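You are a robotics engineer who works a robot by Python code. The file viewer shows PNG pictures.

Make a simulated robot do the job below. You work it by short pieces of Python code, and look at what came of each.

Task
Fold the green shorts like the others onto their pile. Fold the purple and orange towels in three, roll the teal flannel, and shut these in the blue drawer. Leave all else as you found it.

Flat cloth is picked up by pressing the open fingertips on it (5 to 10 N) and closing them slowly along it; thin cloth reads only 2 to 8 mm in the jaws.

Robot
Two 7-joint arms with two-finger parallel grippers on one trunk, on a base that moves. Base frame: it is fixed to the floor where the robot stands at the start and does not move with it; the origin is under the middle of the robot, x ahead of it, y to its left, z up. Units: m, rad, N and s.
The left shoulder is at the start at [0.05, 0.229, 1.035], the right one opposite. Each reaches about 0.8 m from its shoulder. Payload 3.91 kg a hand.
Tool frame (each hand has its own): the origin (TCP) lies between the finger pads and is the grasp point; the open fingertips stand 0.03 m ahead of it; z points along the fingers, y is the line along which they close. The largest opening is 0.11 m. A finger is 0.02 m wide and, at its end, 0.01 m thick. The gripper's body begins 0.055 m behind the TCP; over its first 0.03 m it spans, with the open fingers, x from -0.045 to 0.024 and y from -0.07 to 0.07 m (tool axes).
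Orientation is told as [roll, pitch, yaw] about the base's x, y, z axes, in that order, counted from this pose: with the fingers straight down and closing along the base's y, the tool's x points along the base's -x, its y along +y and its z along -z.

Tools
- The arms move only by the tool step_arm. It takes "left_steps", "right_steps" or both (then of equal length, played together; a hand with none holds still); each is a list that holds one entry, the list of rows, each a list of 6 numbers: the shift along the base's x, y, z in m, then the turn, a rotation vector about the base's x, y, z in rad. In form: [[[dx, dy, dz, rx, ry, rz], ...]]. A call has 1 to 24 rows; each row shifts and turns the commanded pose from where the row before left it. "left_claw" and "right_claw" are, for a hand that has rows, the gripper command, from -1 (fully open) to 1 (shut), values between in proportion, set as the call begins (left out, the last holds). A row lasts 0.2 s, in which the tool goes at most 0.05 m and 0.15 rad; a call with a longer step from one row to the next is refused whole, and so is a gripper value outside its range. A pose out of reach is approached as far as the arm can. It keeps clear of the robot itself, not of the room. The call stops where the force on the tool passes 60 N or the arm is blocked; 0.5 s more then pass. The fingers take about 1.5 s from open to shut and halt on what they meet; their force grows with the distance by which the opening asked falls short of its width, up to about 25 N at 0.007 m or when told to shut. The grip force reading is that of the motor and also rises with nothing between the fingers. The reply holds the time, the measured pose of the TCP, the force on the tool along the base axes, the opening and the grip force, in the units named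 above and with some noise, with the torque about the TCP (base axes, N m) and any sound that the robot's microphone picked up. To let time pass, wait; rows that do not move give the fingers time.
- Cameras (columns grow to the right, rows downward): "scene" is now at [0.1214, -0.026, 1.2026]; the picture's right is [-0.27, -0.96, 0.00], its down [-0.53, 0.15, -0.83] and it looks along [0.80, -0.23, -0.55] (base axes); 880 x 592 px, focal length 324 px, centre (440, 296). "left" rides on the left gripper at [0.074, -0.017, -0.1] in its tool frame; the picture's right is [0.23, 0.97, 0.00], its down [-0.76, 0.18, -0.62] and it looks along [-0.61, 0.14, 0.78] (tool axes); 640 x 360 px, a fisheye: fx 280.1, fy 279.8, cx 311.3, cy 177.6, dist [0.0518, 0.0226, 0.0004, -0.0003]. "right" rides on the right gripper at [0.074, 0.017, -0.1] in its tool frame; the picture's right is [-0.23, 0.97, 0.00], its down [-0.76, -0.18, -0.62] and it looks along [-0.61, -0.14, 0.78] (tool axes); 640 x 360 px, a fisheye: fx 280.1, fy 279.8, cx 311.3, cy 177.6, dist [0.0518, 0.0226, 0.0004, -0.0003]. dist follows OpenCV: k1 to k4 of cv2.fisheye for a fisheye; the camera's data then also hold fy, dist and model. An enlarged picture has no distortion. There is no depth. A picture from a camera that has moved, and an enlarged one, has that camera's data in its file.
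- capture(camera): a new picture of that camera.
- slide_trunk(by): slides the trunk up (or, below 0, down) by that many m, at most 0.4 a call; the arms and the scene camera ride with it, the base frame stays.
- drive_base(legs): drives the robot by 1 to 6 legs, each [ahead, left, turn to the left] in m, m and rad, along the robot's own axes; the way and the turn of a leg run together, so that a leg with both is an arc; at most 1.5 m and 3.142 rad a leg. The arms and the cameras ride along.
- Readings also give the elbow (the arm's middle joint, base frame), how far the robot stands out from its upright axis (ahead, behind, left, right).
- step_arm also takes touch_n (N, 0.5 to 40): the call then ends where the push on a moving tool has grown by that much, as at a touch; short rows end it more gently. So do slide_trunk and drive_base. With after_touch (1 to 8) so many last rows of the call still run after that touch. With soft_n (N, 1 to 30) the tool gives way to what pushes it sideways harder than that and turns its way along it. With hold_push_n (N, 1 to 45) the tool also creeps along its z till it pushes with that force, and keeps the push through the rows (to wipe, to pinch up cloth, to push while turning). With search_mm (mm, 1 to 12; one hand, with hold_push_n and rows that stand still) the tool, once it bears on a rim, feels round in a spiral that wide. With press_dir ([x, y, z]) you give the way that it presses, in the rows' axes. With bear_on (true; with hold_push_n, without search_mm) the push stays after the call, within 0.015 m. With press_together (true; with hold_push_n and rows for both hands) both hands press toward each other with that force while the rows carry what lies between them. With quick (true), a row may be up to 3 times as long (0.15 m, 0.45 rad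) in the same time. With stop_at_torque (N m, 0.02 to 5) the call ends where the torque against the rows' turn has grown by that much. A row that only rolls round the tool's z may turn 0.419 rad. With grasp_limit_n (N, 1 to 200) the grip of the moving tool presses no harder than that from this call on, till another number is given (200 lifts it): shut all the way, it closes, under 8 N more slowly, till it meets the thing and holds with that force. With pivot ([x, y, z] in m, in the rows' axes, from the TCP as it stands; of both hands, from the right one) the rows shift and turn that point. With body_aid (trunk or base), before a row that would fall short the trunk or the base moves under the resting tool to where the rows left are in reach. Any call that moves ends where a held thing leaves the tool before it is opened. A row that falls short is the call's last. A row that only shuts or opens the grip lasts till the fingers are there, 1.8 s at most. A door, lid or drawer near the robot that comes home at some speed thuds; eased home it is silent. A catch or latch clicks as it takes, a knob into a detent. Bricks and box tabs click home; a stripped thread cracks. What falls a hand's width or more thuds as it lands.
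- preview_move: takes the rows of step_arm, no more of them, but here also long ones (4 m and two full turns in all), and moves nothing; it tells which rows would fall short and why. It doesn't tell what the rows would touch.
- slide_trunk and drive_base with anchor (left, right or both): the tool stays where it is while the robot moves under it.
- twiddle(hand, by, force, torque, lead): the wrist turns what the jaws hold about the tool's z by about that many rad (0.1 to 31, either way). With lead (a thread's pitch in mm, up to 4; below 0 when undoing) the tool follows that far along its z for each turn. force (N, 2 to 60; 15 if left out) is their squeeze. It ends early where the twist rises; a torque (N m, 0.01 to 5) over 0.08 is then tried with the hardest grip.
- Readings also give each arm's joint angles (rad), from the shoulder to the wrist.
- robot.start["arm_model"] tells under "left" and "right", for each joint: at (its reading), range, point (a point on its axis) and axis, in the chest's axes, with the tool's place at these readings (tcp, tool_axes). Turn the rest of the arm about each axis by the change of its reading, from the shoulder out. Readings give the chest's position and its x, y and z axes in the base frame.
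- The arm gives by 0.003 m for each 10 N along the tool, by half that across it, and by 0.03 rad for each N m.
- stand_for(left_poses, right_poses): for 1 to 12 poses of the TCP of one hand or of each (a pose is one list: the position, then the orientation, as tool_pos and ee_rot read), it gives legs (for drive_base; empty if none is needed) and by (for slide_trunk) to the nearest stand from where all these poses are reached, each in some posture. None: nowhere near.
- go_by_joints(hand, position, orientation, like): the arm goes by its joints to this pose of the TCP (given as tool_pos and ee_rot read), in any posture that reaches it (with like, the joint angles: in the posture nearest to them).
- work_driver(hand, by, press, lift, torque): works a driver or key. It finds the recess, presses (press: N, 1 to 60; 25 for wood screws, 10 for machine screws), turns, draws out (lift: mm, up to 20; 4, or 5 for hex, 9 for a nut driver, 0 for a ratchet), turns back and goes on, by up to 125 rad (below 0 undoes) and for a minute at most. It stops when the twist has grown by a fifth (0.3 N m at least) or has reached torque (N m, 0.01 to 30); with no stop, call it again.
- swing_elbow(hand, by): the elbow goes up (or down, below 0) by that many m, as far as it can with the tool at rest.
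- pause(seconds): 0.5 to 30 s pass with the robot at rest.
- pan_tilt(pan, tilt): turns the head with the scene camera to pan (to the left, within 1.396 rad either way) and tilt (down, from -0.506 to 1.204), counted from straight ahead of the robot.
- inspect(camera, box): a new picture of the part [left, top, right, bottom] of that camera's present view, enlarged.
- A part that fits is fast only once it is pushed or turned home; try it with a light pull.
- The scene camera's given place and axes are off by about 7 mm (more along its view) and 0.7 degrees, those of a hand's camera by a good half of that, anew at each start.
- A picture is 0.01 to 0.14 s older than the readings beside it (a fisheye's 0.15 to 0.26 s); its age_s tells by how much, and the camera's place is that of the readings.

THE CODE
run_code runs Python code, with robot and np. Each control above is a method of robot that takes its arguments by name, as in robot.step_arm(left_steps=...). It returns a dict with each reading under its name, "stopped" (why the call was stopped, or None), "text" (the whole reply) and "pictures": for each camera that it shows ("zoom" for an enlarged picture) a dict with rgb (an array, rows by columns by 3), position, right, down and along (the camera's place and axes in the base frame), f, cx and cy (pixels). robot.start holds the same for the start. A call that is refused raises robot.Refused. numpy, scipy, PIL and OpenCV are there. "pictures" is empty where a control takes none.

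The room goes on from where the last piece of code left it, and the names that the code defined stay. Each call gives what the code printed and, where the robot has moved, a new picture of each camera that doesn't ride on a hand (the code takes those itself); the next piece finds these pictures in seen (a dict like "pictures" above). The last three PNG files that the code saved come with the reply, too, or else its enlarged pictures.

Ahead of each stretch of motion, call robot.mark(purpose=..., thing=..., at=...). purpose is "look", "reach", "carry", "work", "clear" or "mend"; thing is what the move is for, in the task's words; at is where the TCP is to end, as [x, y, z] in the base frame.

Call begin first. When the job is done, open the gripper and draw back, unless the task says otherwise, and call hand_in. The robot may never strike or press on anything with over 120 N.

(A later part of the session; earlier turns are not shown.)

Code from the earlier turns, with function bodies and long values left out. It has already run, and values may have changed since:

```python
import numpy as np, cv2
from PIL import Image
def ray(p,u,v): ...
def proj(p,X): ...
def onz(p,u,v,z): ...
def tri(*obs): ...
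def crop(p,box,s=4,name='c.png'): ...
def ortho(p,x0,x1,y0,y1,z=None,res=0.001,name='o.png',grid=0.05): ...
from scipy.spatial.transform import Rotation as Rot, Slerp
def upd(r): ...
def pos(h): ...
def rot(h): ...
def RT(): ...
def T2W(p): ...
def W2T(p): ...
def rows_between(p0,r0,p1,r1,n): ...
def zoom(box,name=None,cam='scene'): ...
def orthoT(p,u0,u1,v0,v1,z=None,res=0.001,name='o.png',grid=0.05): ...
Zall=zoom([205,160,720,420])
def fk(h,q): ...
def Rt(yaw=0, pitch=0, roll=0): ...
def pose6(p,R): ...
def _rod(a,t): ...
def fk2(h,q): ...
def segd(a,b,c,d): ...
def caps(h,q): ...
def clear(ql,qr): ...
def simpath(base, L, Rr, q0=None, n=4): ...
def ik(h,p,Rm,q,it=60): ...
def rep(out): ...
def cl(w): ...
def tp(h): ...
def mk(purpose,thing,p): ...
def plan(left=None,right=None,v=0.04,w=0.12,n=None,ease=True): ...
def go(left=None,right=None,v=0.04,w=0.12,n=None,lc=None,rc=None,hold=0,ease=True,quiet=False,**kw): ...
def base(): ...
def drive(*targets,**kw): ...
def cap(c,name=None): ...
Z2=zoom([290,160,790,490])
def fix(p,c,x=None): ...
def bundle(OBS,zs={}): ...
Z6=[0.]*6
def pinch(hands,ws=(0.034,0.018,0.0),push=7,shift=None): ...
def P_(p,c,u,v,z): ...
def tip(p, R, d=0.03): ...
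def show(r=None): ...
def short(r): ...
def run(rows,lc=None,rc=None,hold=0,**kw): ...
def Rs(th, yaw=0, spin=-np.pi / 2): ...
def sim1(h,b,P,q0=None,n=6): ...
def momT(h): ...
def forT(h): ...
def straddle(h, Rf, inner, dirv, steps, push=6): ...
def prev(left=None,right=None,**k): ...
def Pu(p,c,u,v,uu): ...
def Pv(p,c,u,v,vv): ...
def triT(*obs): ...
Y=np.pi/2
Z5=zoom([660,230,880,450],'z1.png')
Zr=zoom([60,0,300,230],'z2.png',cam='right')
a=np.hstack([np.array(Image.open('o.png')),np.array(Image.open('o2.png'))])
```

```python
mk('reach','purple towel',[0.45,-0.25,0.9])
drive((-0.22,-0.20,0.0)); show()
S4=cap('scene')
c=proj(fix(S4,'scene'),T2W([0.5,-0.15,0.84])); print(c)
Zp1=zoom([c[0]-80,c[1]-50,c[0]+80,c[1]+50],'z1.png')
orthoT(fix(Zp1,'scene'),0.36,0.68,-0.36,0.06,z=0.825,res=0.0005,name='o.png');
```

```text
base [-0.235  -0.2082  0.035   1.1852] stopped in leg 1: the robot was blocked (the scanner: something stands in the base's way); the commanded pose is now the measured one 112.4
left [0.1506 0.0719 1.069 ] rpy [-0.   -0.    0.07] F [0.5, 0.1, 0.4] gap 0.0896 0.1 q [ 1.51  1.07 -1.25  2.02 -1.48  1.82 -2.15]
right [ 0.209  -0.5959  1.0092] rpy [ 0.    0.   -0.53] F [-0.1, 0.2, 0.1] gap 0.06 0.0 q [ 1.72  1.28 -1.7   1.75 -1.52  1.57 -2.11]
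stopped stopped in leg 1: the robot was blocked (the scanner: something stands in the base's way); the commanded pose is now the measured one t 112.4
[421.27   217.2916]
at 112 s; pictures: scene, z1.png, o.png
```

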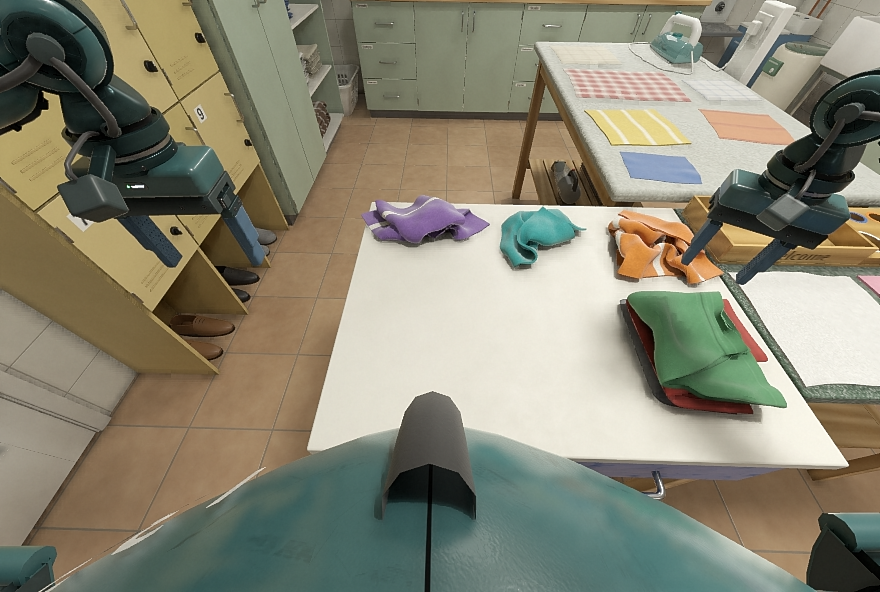

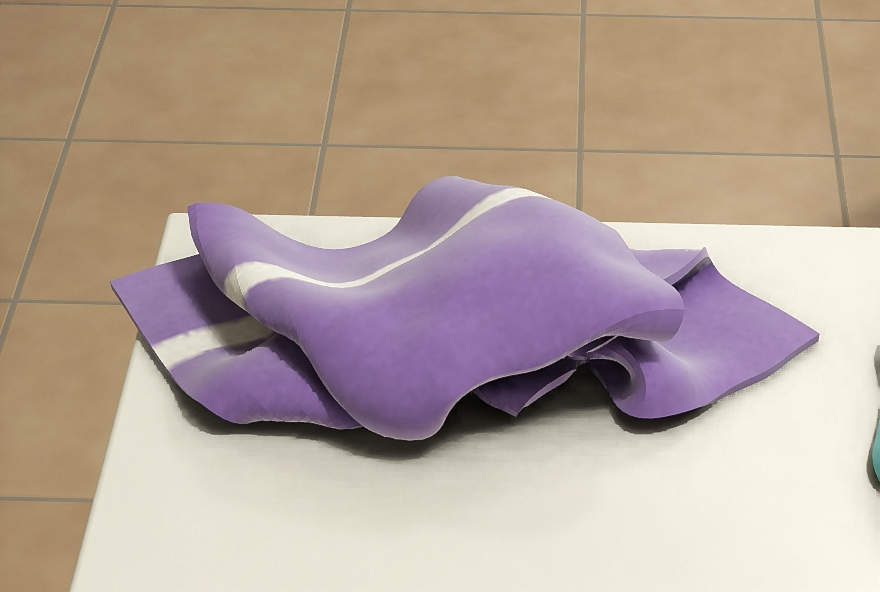

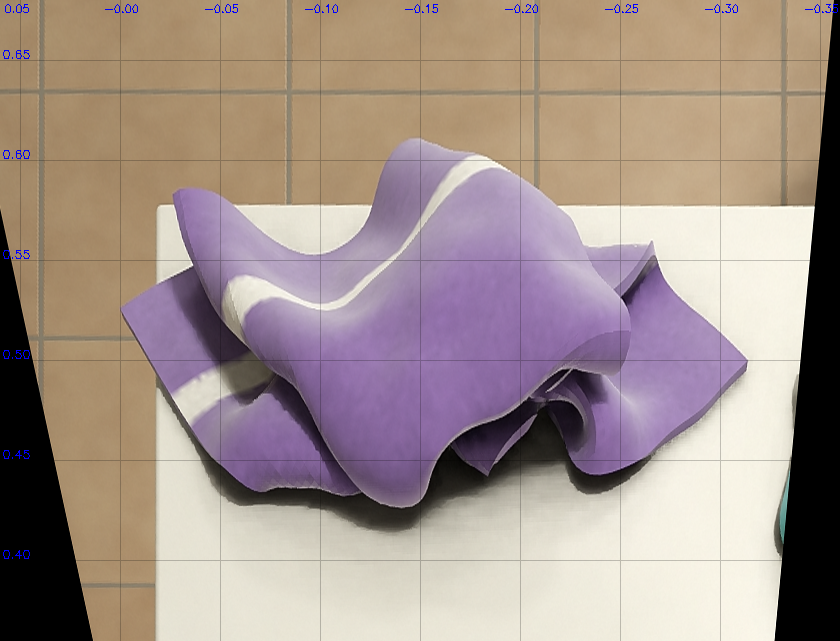

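```python
crop(Z2,(250,0,470,130),4,'a.png'); crop(Zall,(140,20,380,140),4,'b.png')
c=proj(fix(S4,'scene'),T2W([0.53,-0.05,0.84])); Zp2=zoom([c[0]-35,c[1]-25,c[0]+40,c[1]+30],'z1.png')
```

```text
at 112 s; pictures: a.png, b.png, z1.png
```

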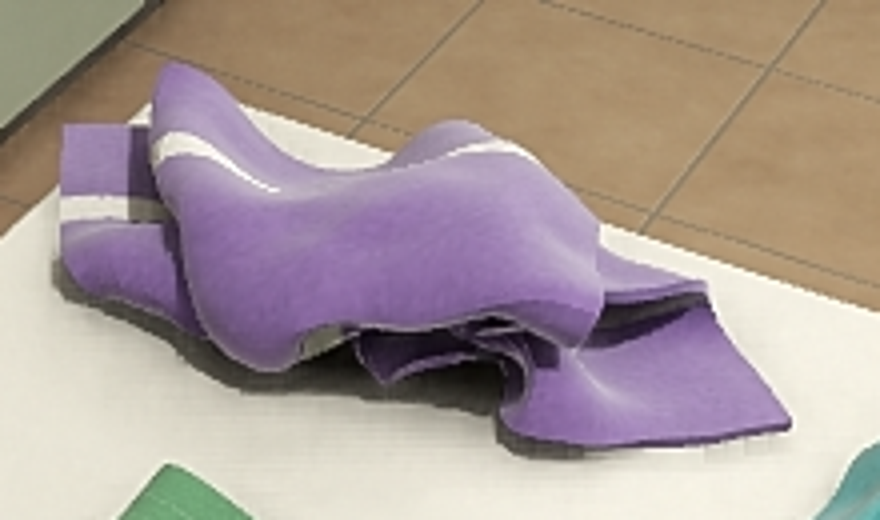

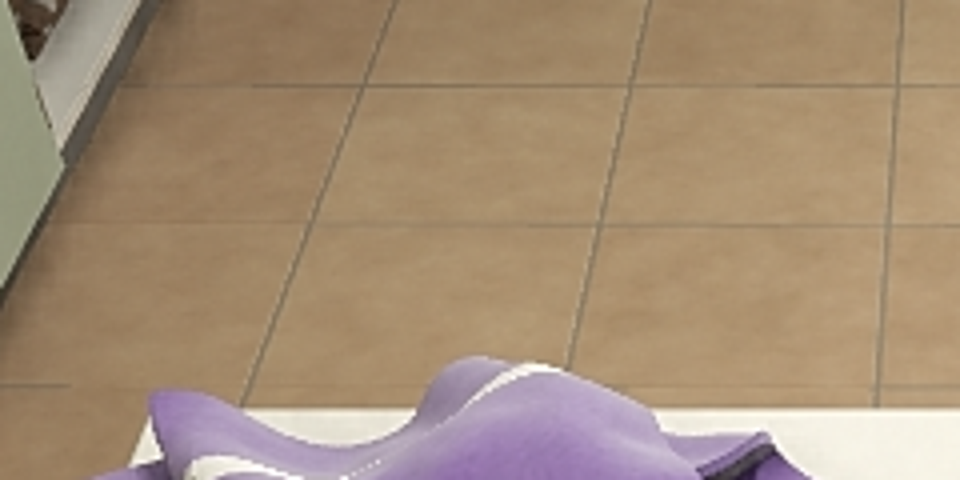

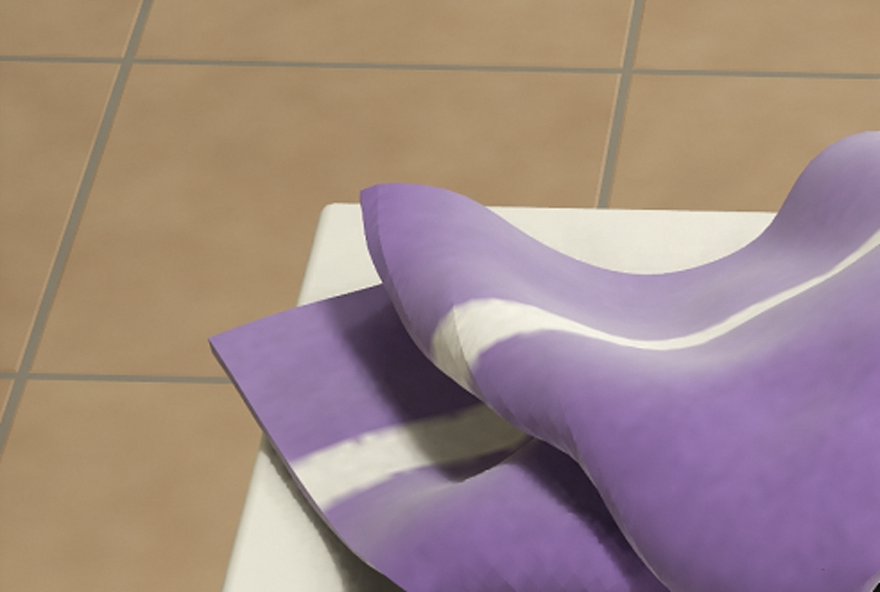

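```python
print('C2',triT((Zp1,'scene',819,335),(Z2,'scene',448,106)),'C1',triT((Zp1,'scene',111,283),(Z2,'scene',266,31)))
mk('reach','purple towel',[0.475,-0.295,0.845])
Rw=[tip([0.38,-0.40,0.96],Rs(0.35,0,0)),tip([0.495,-0.295,0.855],Rs(0.68,0,0))]
if prev(None,Rw+[tip([0.495,-0.295,0.82],Rs(0.68,0,0))]):
    r=go(None,Rw,rc=cl(0.05),v=0.04)
    R3=cap('right','r.png')
    Z5=zoom([430,180,560,270],'z1.png')
```

```text
C2 (array([ 0.5039, -0.3146,  0.8211]), array([0.0002, 0.0002])) C1 (array([0.5312, 0.0012, 0.8211]), array([0.0009, 0.0009]))
14 rows: every row is in reach
left [0.1505 0.0718 1.0691] rpy [-0.   -0.    0.07] F [0.6, 0.3, 0.3] gap 0.0896 0.0 q [ 1.51  1.07 -1.25  2.02 -1.48  1.82 -2.15]
right [ 0.4755 -0.2949  0.8787] rpy [ 0.   -0.68  0.  ] F [-0.3, 0.0, 0.1] gap 0.0499 0.1 q [ 1.36  0.17 -1.77  0.79 -2.14  0.79 -2.15]
stopped None t 115.6
at 116 s; pictures: scene, r.png, z1.png
```

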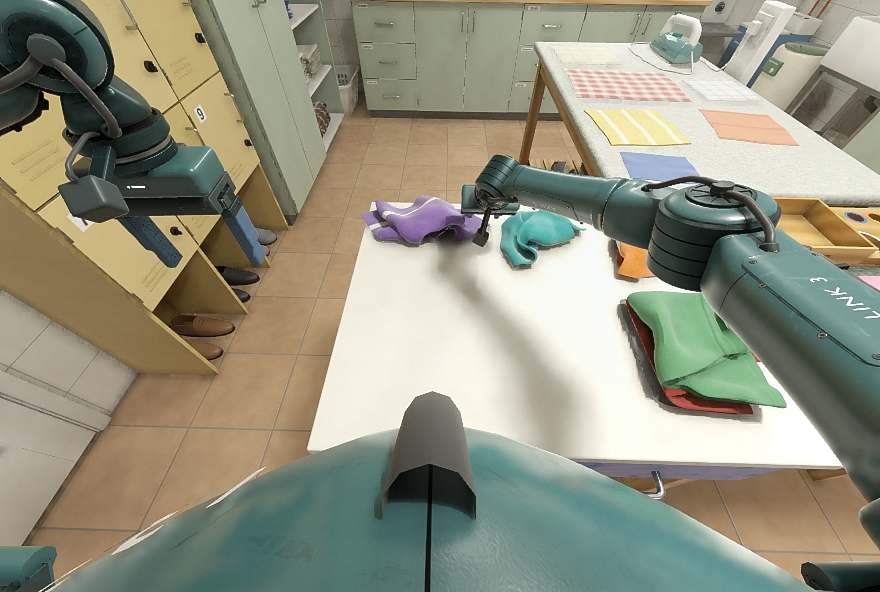

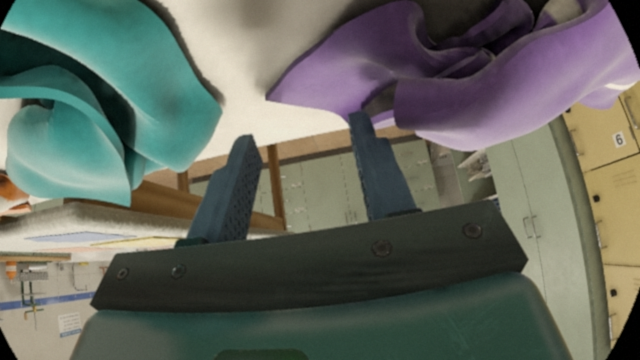

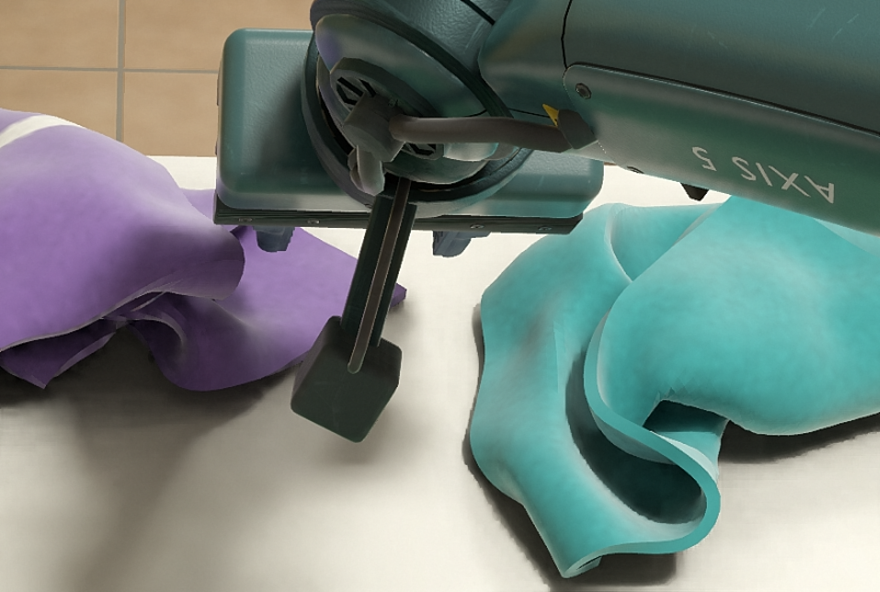

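```python
print(triT((R3,'right',265,98),(Zp1,'scene',819,337)),P_(R3,'right',265,98,0.819))
def straddle(h,Rf,inner,dirv,steps,push=5,quiet=False):
    dirv=np.array(dirv,float); p0,R0_=tp(h),rot(h); z0=None
    zt=(p0+(RT().inv()*R0_).apply([0,0,-0.03]))[2]
    for g,al,cmd in steps:
        c=np.array(inner,float)+g/2*np.cos(al)*dirv; c[2]=zt
        p1,R1_=tip(c,Rf(al))
        rows=rows_between(T2W(p0),R0_,T2W(p1),R1_,1)+([Z6]*2 if cmd==0 else [])
        r=upd(robot.step_arm(**{h+'_steps':[rows],h+'_claw':cl(cmd)},hold_push_n=push,press_dir=[0,0,-1])); p0,R0_=p1,R1_
        if not quiet: print(r[h+'_finger_gap'],r[h+'_finger_force'],tp(h),forT(h),momT(h),r['stopped'])
    return r
def tilt(R,dirv,al):
    # lean so that the finger on the side 'dirv' (table frame) is the lower one
    ax=np.cross([0,0,1.],np.array(dirv,float)); return Rot.from_rotvec(RT().apply(ax)*al)*R
def tipT(h): return tp(h)+(RT().inv()*rot(h)).apply([0,0,-0.03])
Rg=Rs(0.68,0,0); dv=[0,-1,0]
r=go(None,[tip([0.508,-0.295,0.838],tilt(Rg,dv,0.06))],v=0.02,n=2,quiet=True)
r=go(None,[tip([0.508,-0.295,0.815],tilt(Rg,dv,0.06))],n=6,ease=False,touch_n=2.5)
print(tipT('right'),momT('right'))
R3=cap('right','r0.png')
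straddle('right',lambda a:tilt(Rg,dv,a),[0.508,-0.270,0],dv,[(0.04,0.07,0.04),(0.028,0.09,0.028),(0.016,0.11,0.016),(0.007,0.12,0.0)])
R3=cap('right','r.png')
```

```text
(array([ 0.5046, -0.3145,  0.8195]), array([0.0004, 0.0004])) [ 0.5058 -0.3145  0.819 ]
left [0.1504 0.072  1.069 ] rpy [-0.   -0.    0.07] F [0.3, 0.0, 0.1] gap 0.0896 0.0 q [ 1.51  1.07 -1.25  2.02 -1.48  1.82 -2.15]
right [ 0.4889 -0.2967  0.8481] rpy [ 0.08 -0.68 -0.05] F [0.1, 0.1, 1.1] gap 0.0499 0.1 q [ 1.28  0.08 -1.73  0.55 -2.05  0.66 -2.29]
stopped stopped in row 6 (right hand): the force on the tool changed by as much as was asked; the commanded pose now lies on the row's line, as far along as the tool got t 118.0
[ 0.5078 -0.2954  0.8248] [ 0.0212 -0.0072 -0.02  ]
0.04 0.1 [ 0.4891 -0.2913  0.8475] [-0.1879 -0.8335  2.1   ] [ 0.0437 -0.0243  0.    ] None
0.0264 0.1 [ 0.4897 -0.2861  0.8475] [-1.2913 -0.8846  4.3   ] [ 0.0325 -0.0157  0.    ] None
0.0157 0.0 [ 0.4896 -0.2812  0.8473] [-0.8404 -1.2263  4.7   ] [ 0.0239 -0.027  -0.01  ] None
0.0046 24.9 [ 0.4897 -0.2762  0.848 ] [-0.287  -0.8471  6.6   ] [ 0.0109 -0.0793  0.    ] None
at 122 s; pictures: scene, r0.png, r.png
```

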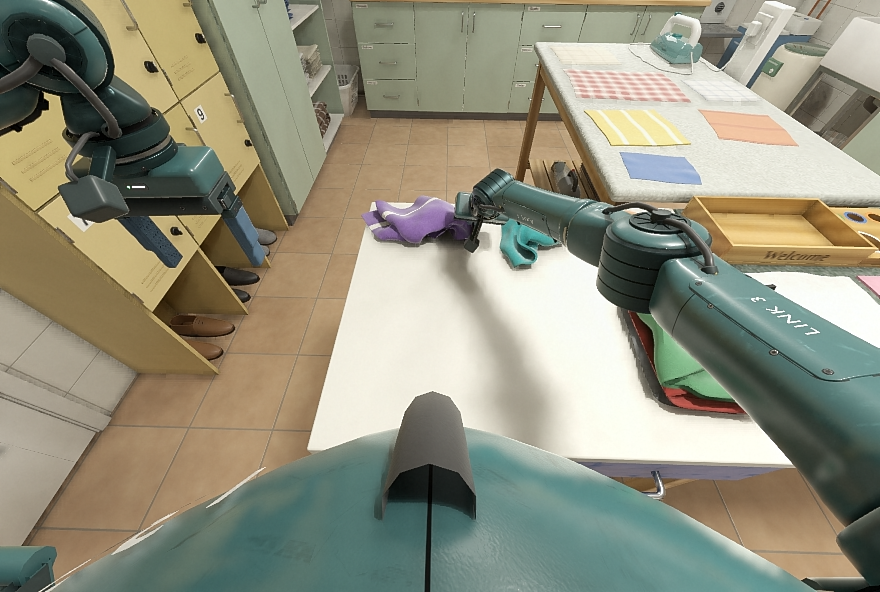

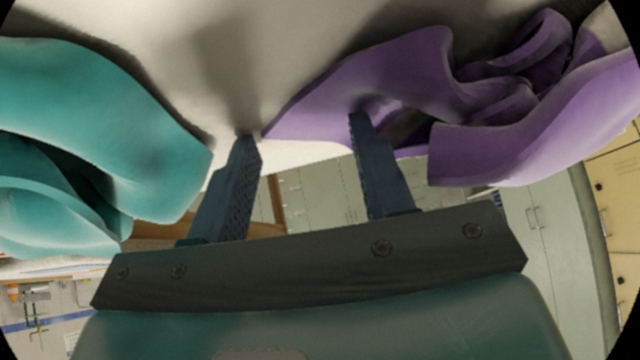

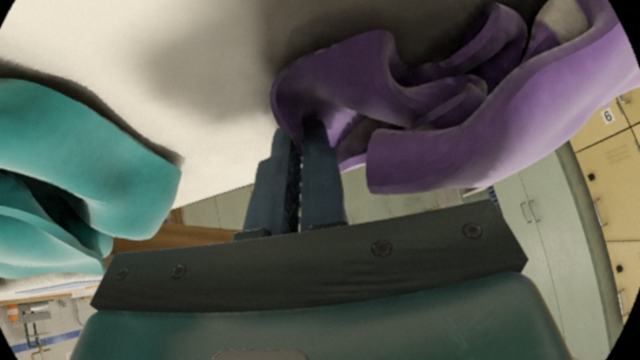

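```python
mk('work','purple towel',[0.22,-0.27,1.29])
Rw=[tip([0.485,-0.27,0.90],Rs(0.7,0,0)),tip([0.38,-0.25,1.10],Rs(0.95,0.1,0)),tip([0.25,-0.26,1.29],Rs(1.3,0.35,0))]
if prev(None,Rw):
    r=go(None,Rw,v=0.04,hold=3)
    R3=cap('right','r.png')
    L3=cap('left','l.png')
```

```text
16 rows: every row is in reach
left [0.1506 0.0718 1.069 ] rpy [-0.   -0.    0.07] F [0.6, 0.1, 0.2] gap 0.0896 0.1 q [ 1.51  1.07 -1.25  2.02 -1.48  1.82 -2.15]
right [ 0.2226 -0.2702  1.2951] rpy [ 0.01 -1.29  0.33] F [-0.3, 0.0, -0.7] gap 0.0043 24.7 q [ 2.08  0.76 -1.48  2.24 -2.24  1.26 -1.78]
stopped None t 126.1
at 127 s; pictures: scene, r.png, l.png
```

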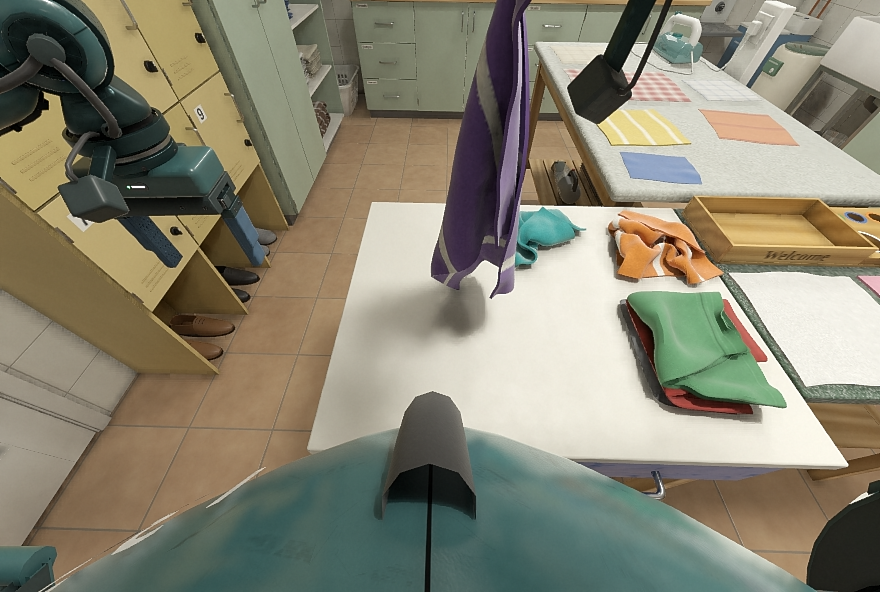

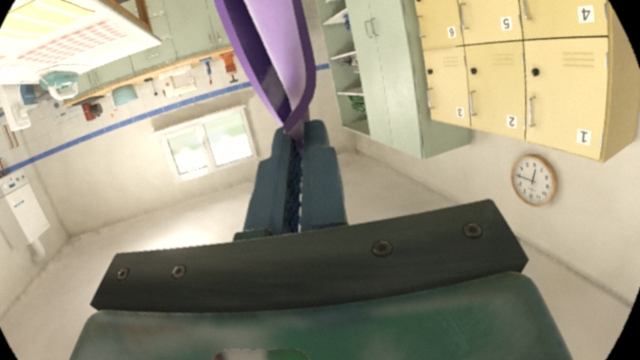

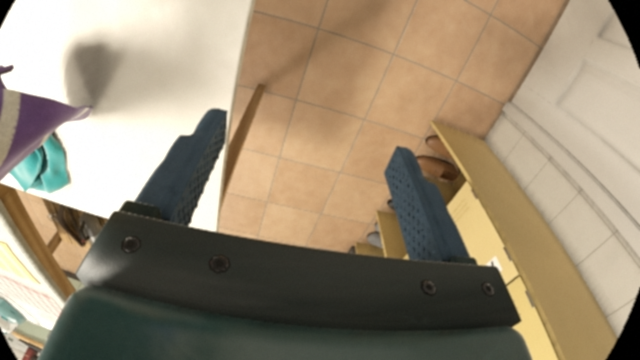

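```python
Za=zoom([380,0,580,170],'z1.png'); Zb=zoom([400,150,560,320],'z2.png'); Zl=zoom([0,0,160,200],'z3.png',cam='left')
```

```text
at 130 s; pictures: z1.png, z2.png, z3.png
```

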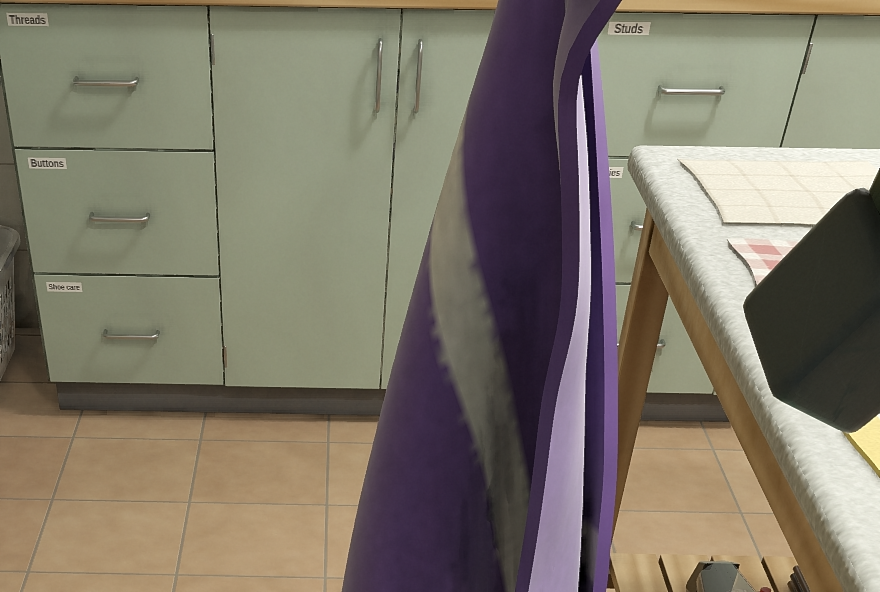

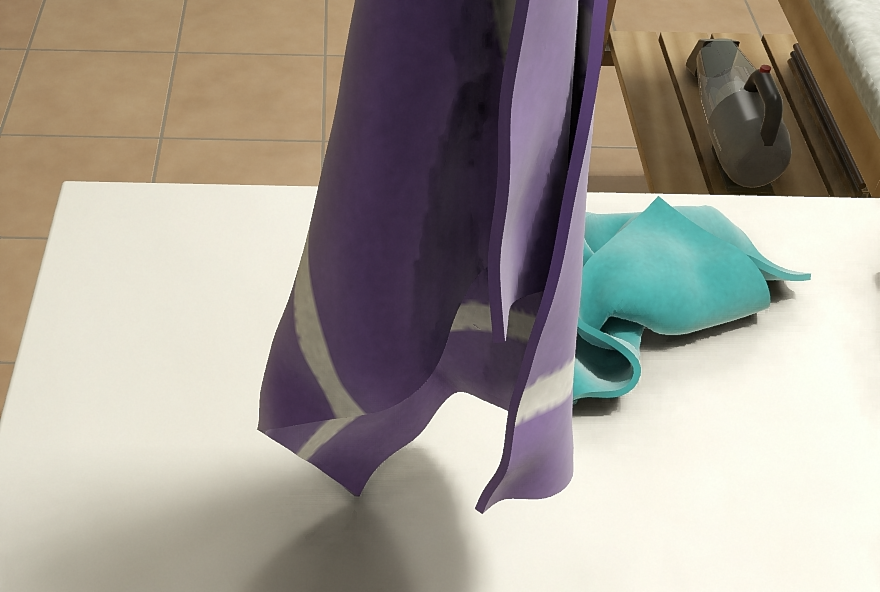

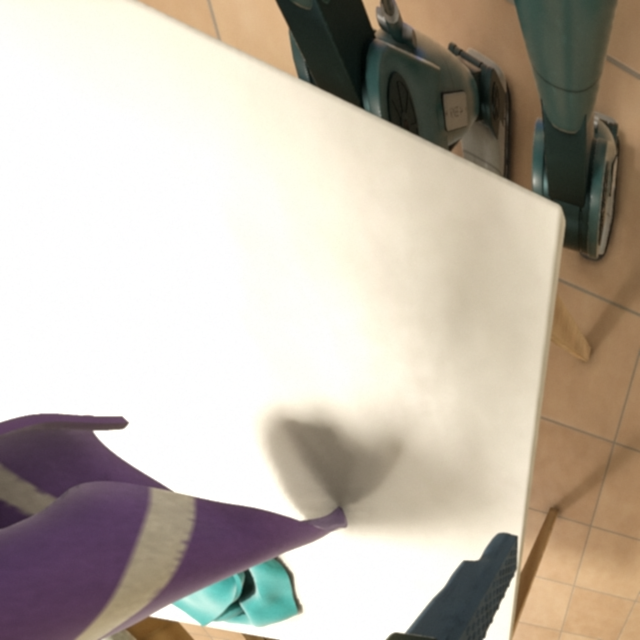

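```python
Zr=zoom([190,0,370,180],'z1.png',cam='right')
print('K2',triT((Zb,'scene',478,511),(Zl,'left',127,421)),'diag',triT((Zb,'scene',358,496),(Zl,'left',346,519)))
for uu in (0.20,0.22,0.24,0.26): print(Pu(Zb,'scene',505,342,uu))
print(tipT('right'))
```

```text
K2 (array([ 0.2008, -0.2819,  0.9217]), array([0.0007, 0.0007])) diag (array([ 0.3057, -0.2339,  0.8087]), array([0.0049, 0.0049]))
[ 0.2    -0.2786  1.0257]
[ 0.22   -0.2831  1.0071]
[ 0.24   -0.2876  0.9886]
[ 0.26   -0.2921  0.97  ]
[ 0.2498 -0.2605  1.2869]
at 133 s; pictures: z1.png
```

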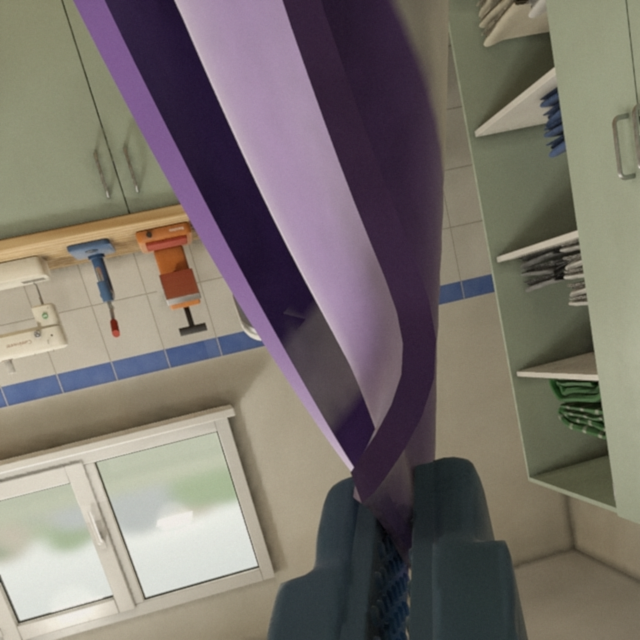

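```python
def Rh(h,phi,th=0,yaw=0):
    # grip on a hanging edge: closing along u, hand leaning outward by phi, pitched by th
    s=1 if h=='right' else -1
    return RT()*Rot.from_euler('z',yaw)*Rot.from_euler('y',-th)*Rot.from_euler('x',s*phi)*Rot.from_euler('z',-s*np.pi/2)
mk('reach','purple towel',[0.23,-0.20,1.02])
for ph,th in ((0.9,0.0),(0.9,0.3),(1.1,0.2)):
    Rw=[tip([0.24,-0.27,1.295],Rh('right',ph,th))]; Lw=[tip([0.22,-0.10,1.02],Rh('left',1.35))]
    print((Rw[0][1]*rot('right').inv()).as_rotvec(),(Lw[0][1]*rot('left').inv()).as_rotvec())
    prev(Lw,Rw,w=0.14)
    rep(simpath(base(),Lw,Rw,n=12))
```

```text
[ 1.6403  1.7611 -1.0058] [-0.9274  1.1392  1.2465]
21 rows: every row is in reach
   [0.    0.    0.286] [ 0.98  0.96 -1.13  1.67 -0.58  0.97 -1.46] [ 1.85  0.72 -1.18  1.44 -0.86  1.43 -0.58]
[ 1.667   1.5333 -0.7476] [-0.9274  1.1392  1.2465]
20 rows: every row is in reach
   [0.    0.    0.286] [ 0.98  0.96 -1.13  1.67 -0.58  0.97 -1.46] [ 1.84  0.8  -1.15  1.63 -1.01  1.27 -0.68]
[ 1.7592  1.7454 -0.6481] [-0.9274  1.1392  1.2465]
21 rows: every row is in reach
   [0.    0.    0.286] [ 0.98  0.96 -1.13  1.67 -0.58  0.97 -1.46] [ 1.75  0.85 -1.14  1.62 -0.83  1.16 -0.76]
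at 134 s; pictures: scene
```

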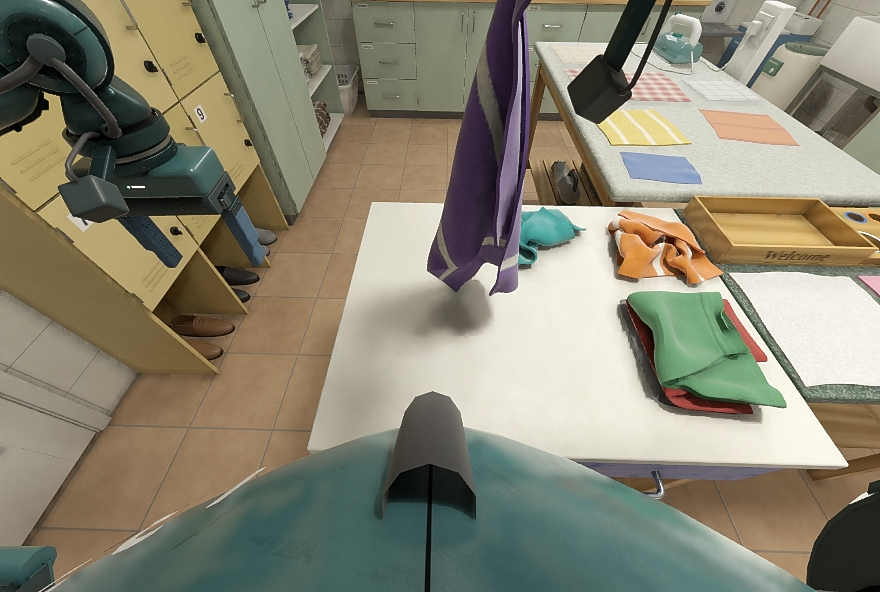

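```python
Rw=[tip([0.24,-0.27,1.305],Rh('right',0.9,0.2))]; Lw=[tip([0.22,-0.10,1.02],Rh('left',1.35))]
r=go(Lw,Rw,w=0.13,lc=cl(0.04),hold=2)
L3=cap('left','l.png'); Zb=zoom([390,120,570,320],'z2.png')
```

```text
left [ 0.219  -0.0711  1.0266] rpy [-0.    1.35  1.56] F [0.2, 0.5, 0.4] gap 0.0406 0.1 q [ 0.97  0.94 -1.12  1.65 -0.59  0.98 -1.45]
right [ 0.2363 -0.2935  1.3241] rpy [ 0.32  0.88 -1.33] F [-0.1, 0.0, -0.4] gap 0.0041 25.0 q [ 1.86  0.74 -1.14  1.53 -0.97  1.35 -0.65]
stopped None t 139.3
at 140 s; pictures: scene, l.png, z2.png
```

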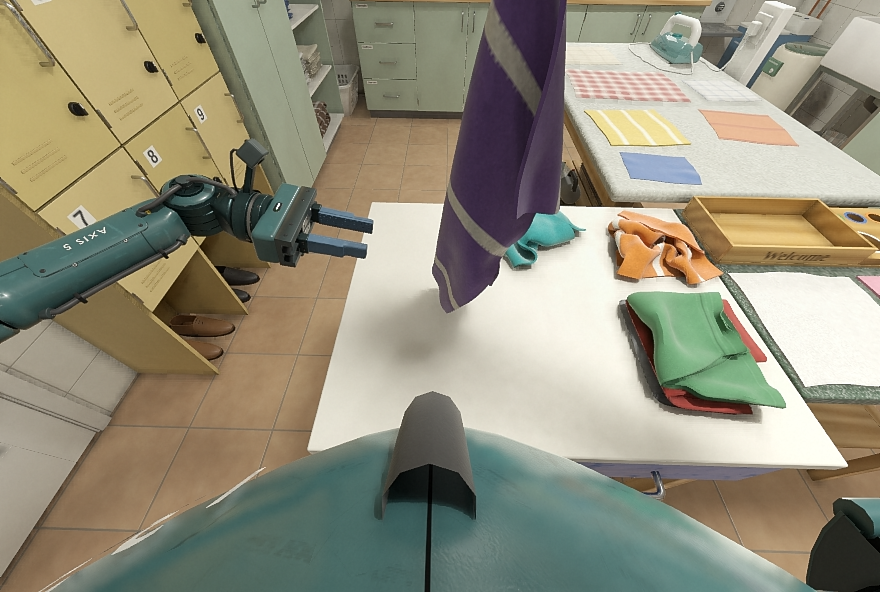

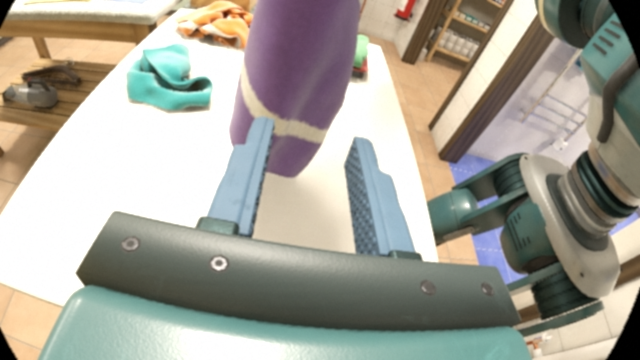

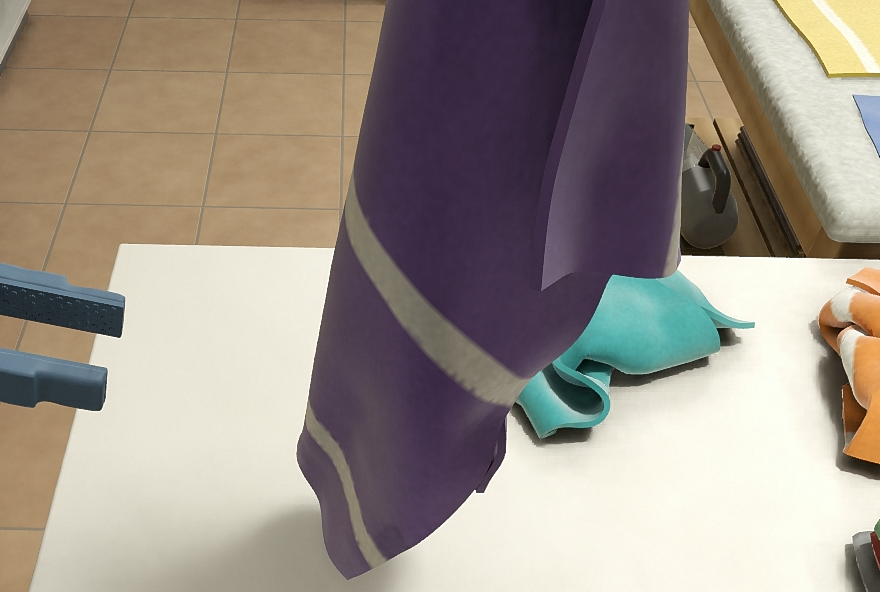

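```python
R3=cap('right','r.png'); Zl=zoom([250,0,430,150],'z3.png',cam='left'); Zb=zoom([440,100,600,260],'z2.png')
for uu in (0.16,0.18,0.20,0.22,0.24): P=Pu(Zb,'scene',*proj(Zb,onz(S4,517,218,1.0)),uu); print(P,proj(fix(L3,'left'),T2W(P)),proj(fix(R3,'right'),T2W(P)))
```

```text
[ 0.16   -0.2826  1.1065] [406.1621 -41.857 ] [239.1276 217.4653]
[ 0.18   -0.2881  1.091 ] [379.5896 -34.1734] [257.461  220.9812]
[ 0.2    -0.2935  1.0755] [354.2321 -26.0638] [274.6167 224.1533]
[ 0.22   -0.2989  1.06  ] [330.2829 -17.6786] [290.6061 227.0071]
[ 0.24   -0.3043  1.0445] [307.8722  -9.1675] [305.4638 229.5702]
at 143 s; pictures: r.png, z3.png, z2.png
```

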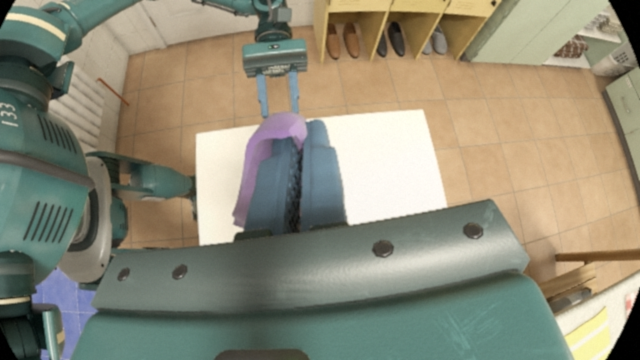

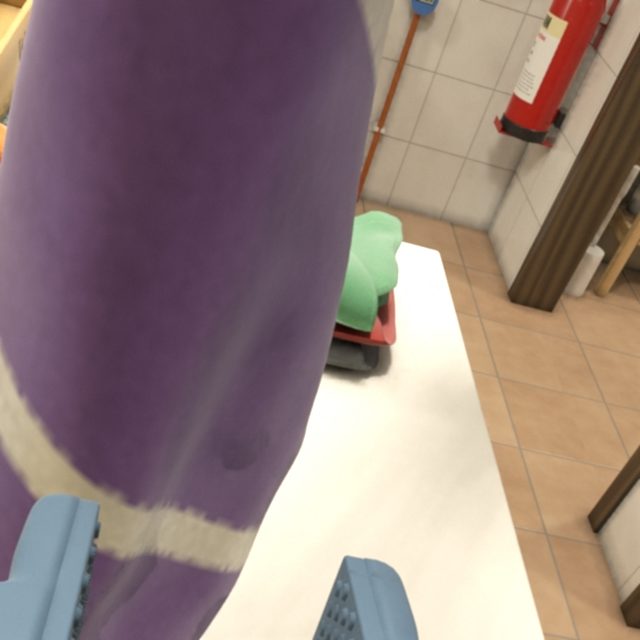

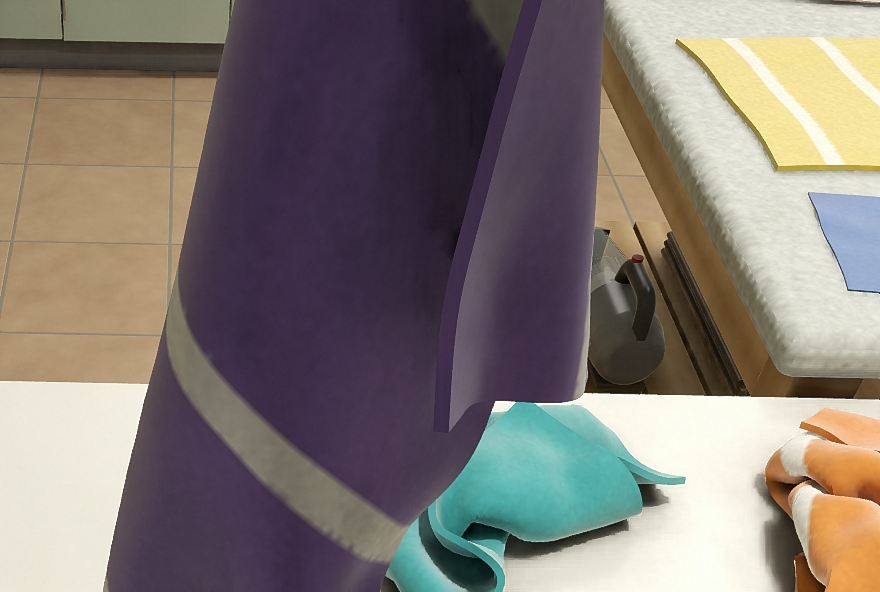

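```python
for ph,th,yw in ((0.2,0.2,0),(0.3,0.4,0),(0.3,0.5,-0.4),(0.6,0.3,-0.8),(0.1,0.6,-0.3)):
    Rw=[tip([0.22,-0.27,1.30],Rh('right',ph,th,yw))]
    print(ph,th,yw); prev(None,Rw,w=0.14); sim1('right',base(),Rw)
```

```text
0.2 0.2 0
7 rows: every row is in reach
  err 0.000 clr 0.29 [ 2.19  0.45 -1.38  1.38 -1.15  1.82 -0.46] elb [ 0.28 -0.34  0.17] wr [ 0.41 -0.12  0.32]
0.3 0.4 0
7 rows: every row is in reach
  err 0.000 clr 0.29 [ 2.17  0.58 -1.34  1.61 -1.26  1.64 -0.42] elb [ 0.27 -0.38  0.16] wr [ 0.37 -0.14  0.31]
0.3 0.5 -0.4
9 rows: every row is in reach
  err 0.000 clr 0.28 [ 2.29  0.51 -1.45  1.7  -1.39  1.67  0.02] elb [ 0.26 -0.36  0.19] wr [ 0.33 -0.09  0.3 ]
0.6 0.3 -0.8
9 rows: every row is in reach
  err 0.000 clr 0.28 [ 2.28  0.61 -1.44  1.8  -1.4   1.53  0.44] elb [ 0.25 -0.39  0.17] wr [ 0.32 -0.12  0.29]
0.1 0.6 -0.3
10 rows: every row is in reach
  err 0.000 clr 0.28 [ 2.33  0.42 -1.51  1.67 -1.44  1.77 -0.03] elb [ 0.26 -0.34  0.2 ] wr [ 0.33 -0.06  0.29]
at 144 s; pictures: scene
```

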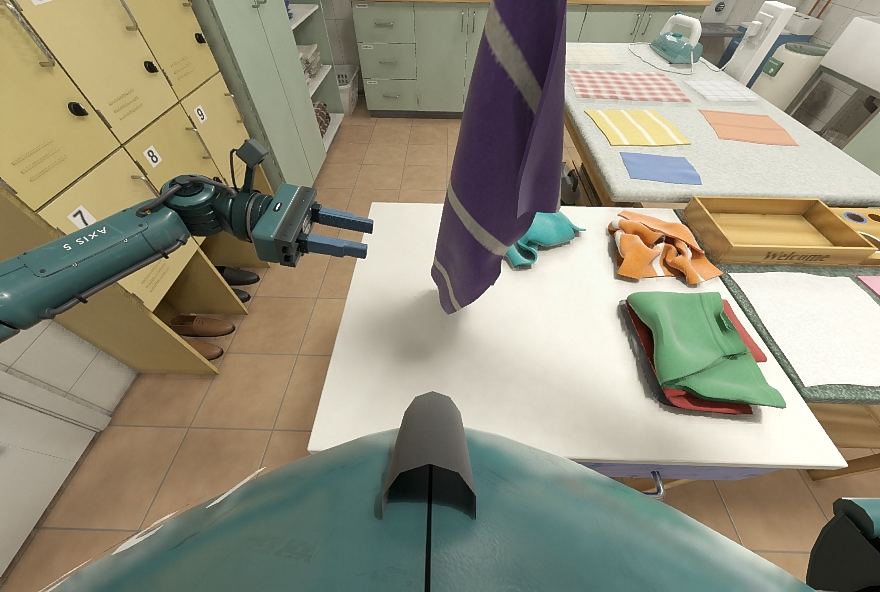

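```python
mk('work','purple towel',[0.22,-0.28,1.33])
r=go(None,[tip([0.22,-0.27,1.305],Rh('right',0.3,0.35,-0.6))],w=0.12,hold=2)
L3=cap('left','l.png'); Zb=zoom([400,100,600,320],'z2.png')
```

```text
left [ 0.219  -0.0709  1.0267] rpy [-0.01  1.35  1.56] F [0.2, 0.5, 0.4] gap 0.0406 0.1 q [ 0.97  0.94 -1.12  1.65 -0.59  0.98 -1.45]
right [ 0.206  -0.2721  1.332 ] rpy [ 0.37  0.28 -2.06] F [0.0, 0.0, -0.4] gap 0.0043 24.7 q [ 2.31  0.44 -1.49  1.55 -1.3   1.73  0.16]
stopped None t 146.7
at 147 s; pictures: scene, l.png, z2.png
```

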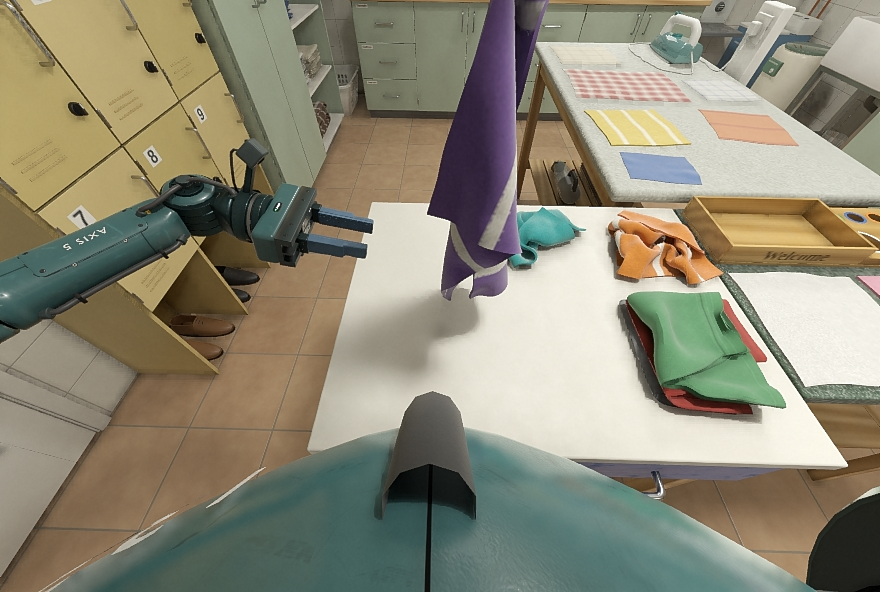

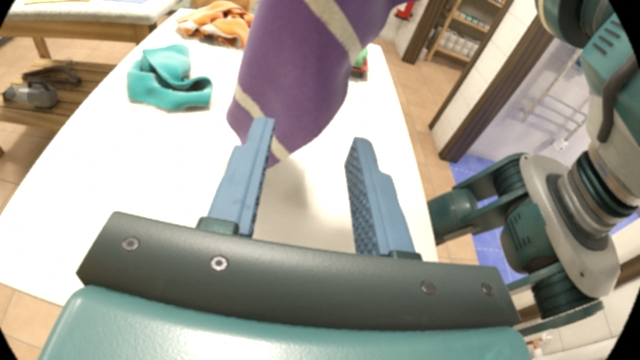

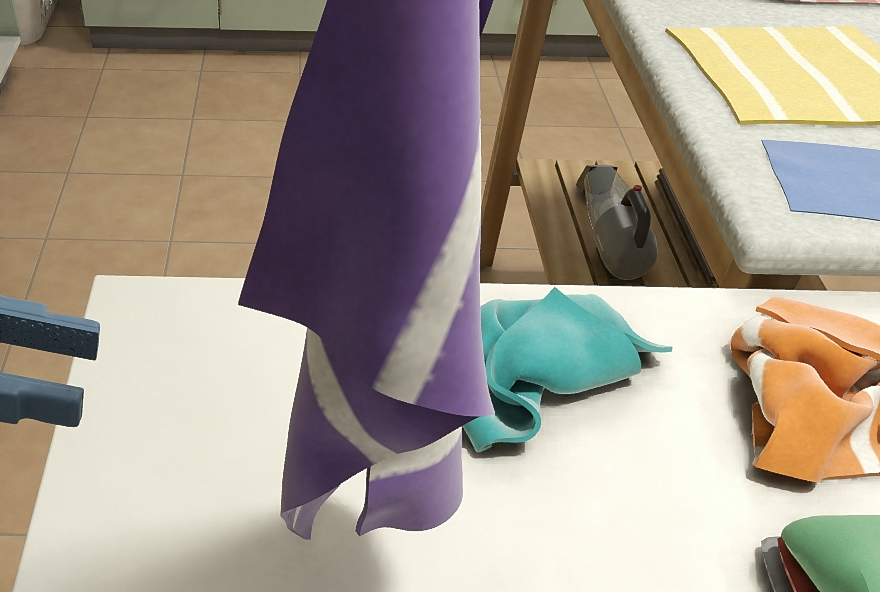

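```python
for uu in (0.16,0.18,0.20,0.22,0.24): P=Pu(Zb,'scene',239,305,uu); print(P,np.linalg.norm(P-tipT('right')))
mk('reach','purple towel',[0.20,-0.19,1.09])
r=go([tip([0.20,-0.125,1.085],Rh('left',1.4))],None,v=0.03)
L3=cap('left','l.png'); Zb=zoom([380,130,540,290],'z2.png')
```

```text
[ 0.16   -0.1852  1.111 ] 0.22017283565049375
[ 0.18   -0.1837  1.0958] 0.22997767999993218
[ 0.2    -0.1822  1.0806] 0.24201089496648837
[ 0.22   -0.1808  1.0654] 0.25595839019529687
[ 0.24   -0.1793  1.0503] 0.2715253321235654
left [ 0.2005 -0.0959  1.0904] rpy [0.03 1.4  1.6 ] F [-0.1, 0.4, 0.2] gap 0.0406 0.1 q [ 1.04  0.97 -1.08  1.8  -0.58  0.9  -1.3 ]
right [ 0.206 -0.272  1.332] rpy [ 0.37  0.28 -2.06] F [0.0, 0.0, -0.4] gap 0.0043 25.0 q [ 2.31  0.44 -1.49  1.55 -1.3   1.73  0.16]
stopped None t 148.7
at 149 s; pictures: scene, l.png, z2.png
```

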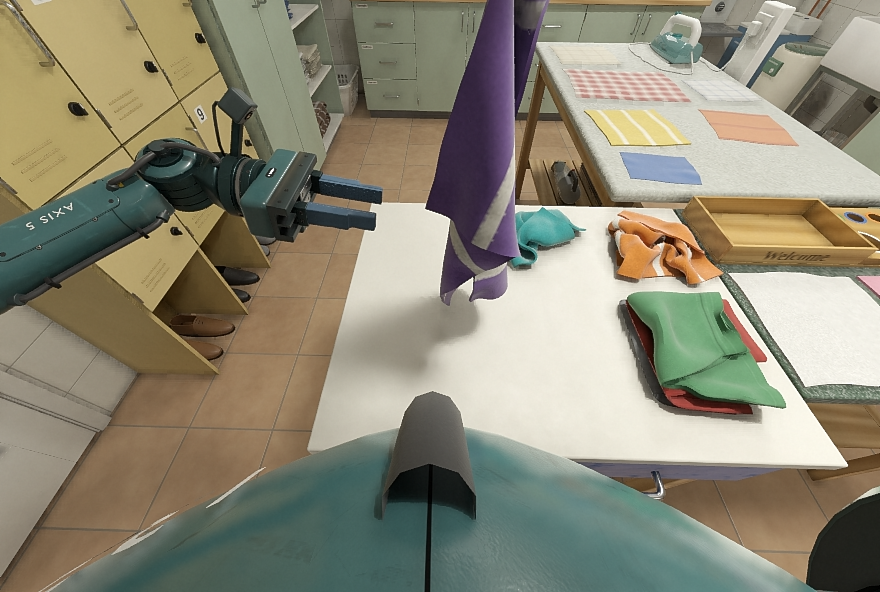

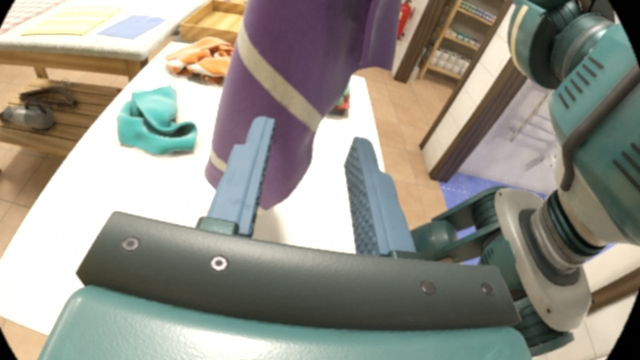

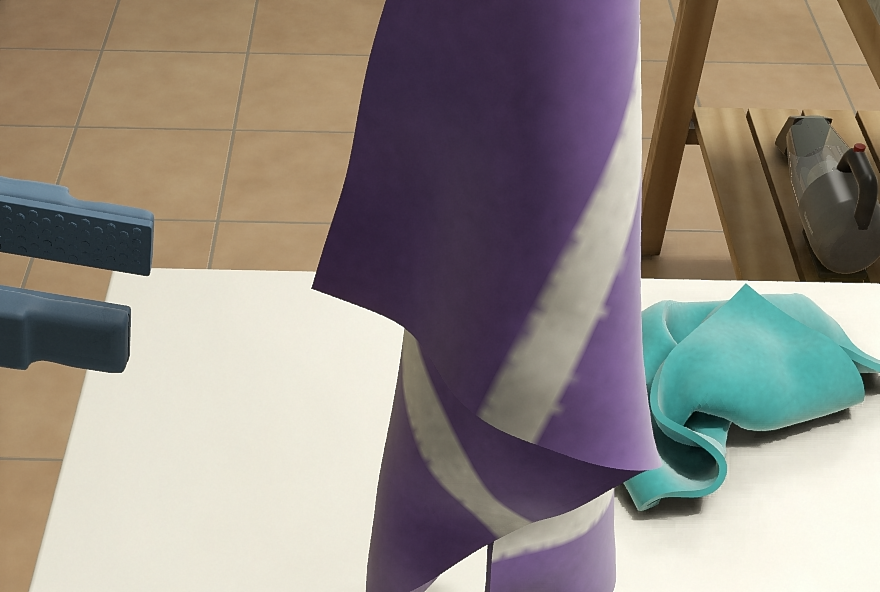

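```python
Zl=zoom([310,0,430,110],'z3.png',cam='left'); Zb=zoom([380,130,540,290],'z2.png')
for uu in (0.15,0.16,0.17,0.18,0.19,0.20): P=Pu(Zb,'scene',312,289,uu); print(P,proj(fix(Zl,'left'),T2W(P)))
```

```text
[ 0.15   -0.1862  1.1251] [472.3388 349.7173]
[ 0.16   -0.1855  1.1177] [378.9037 387.3733]
[ 0.17   -0.1848  1.1104] [289.1747 423.5356]
[ 0.18  -0.184  1.103] [202.9358 458.2915]
[ 0.19   -0.1833  1.0956] [119.987  491.7213]
[ 0.2    -0.1826  1.0883] [ 40.1437 523.8995]
at 151 s; pictures: z3.png, z2.png
```

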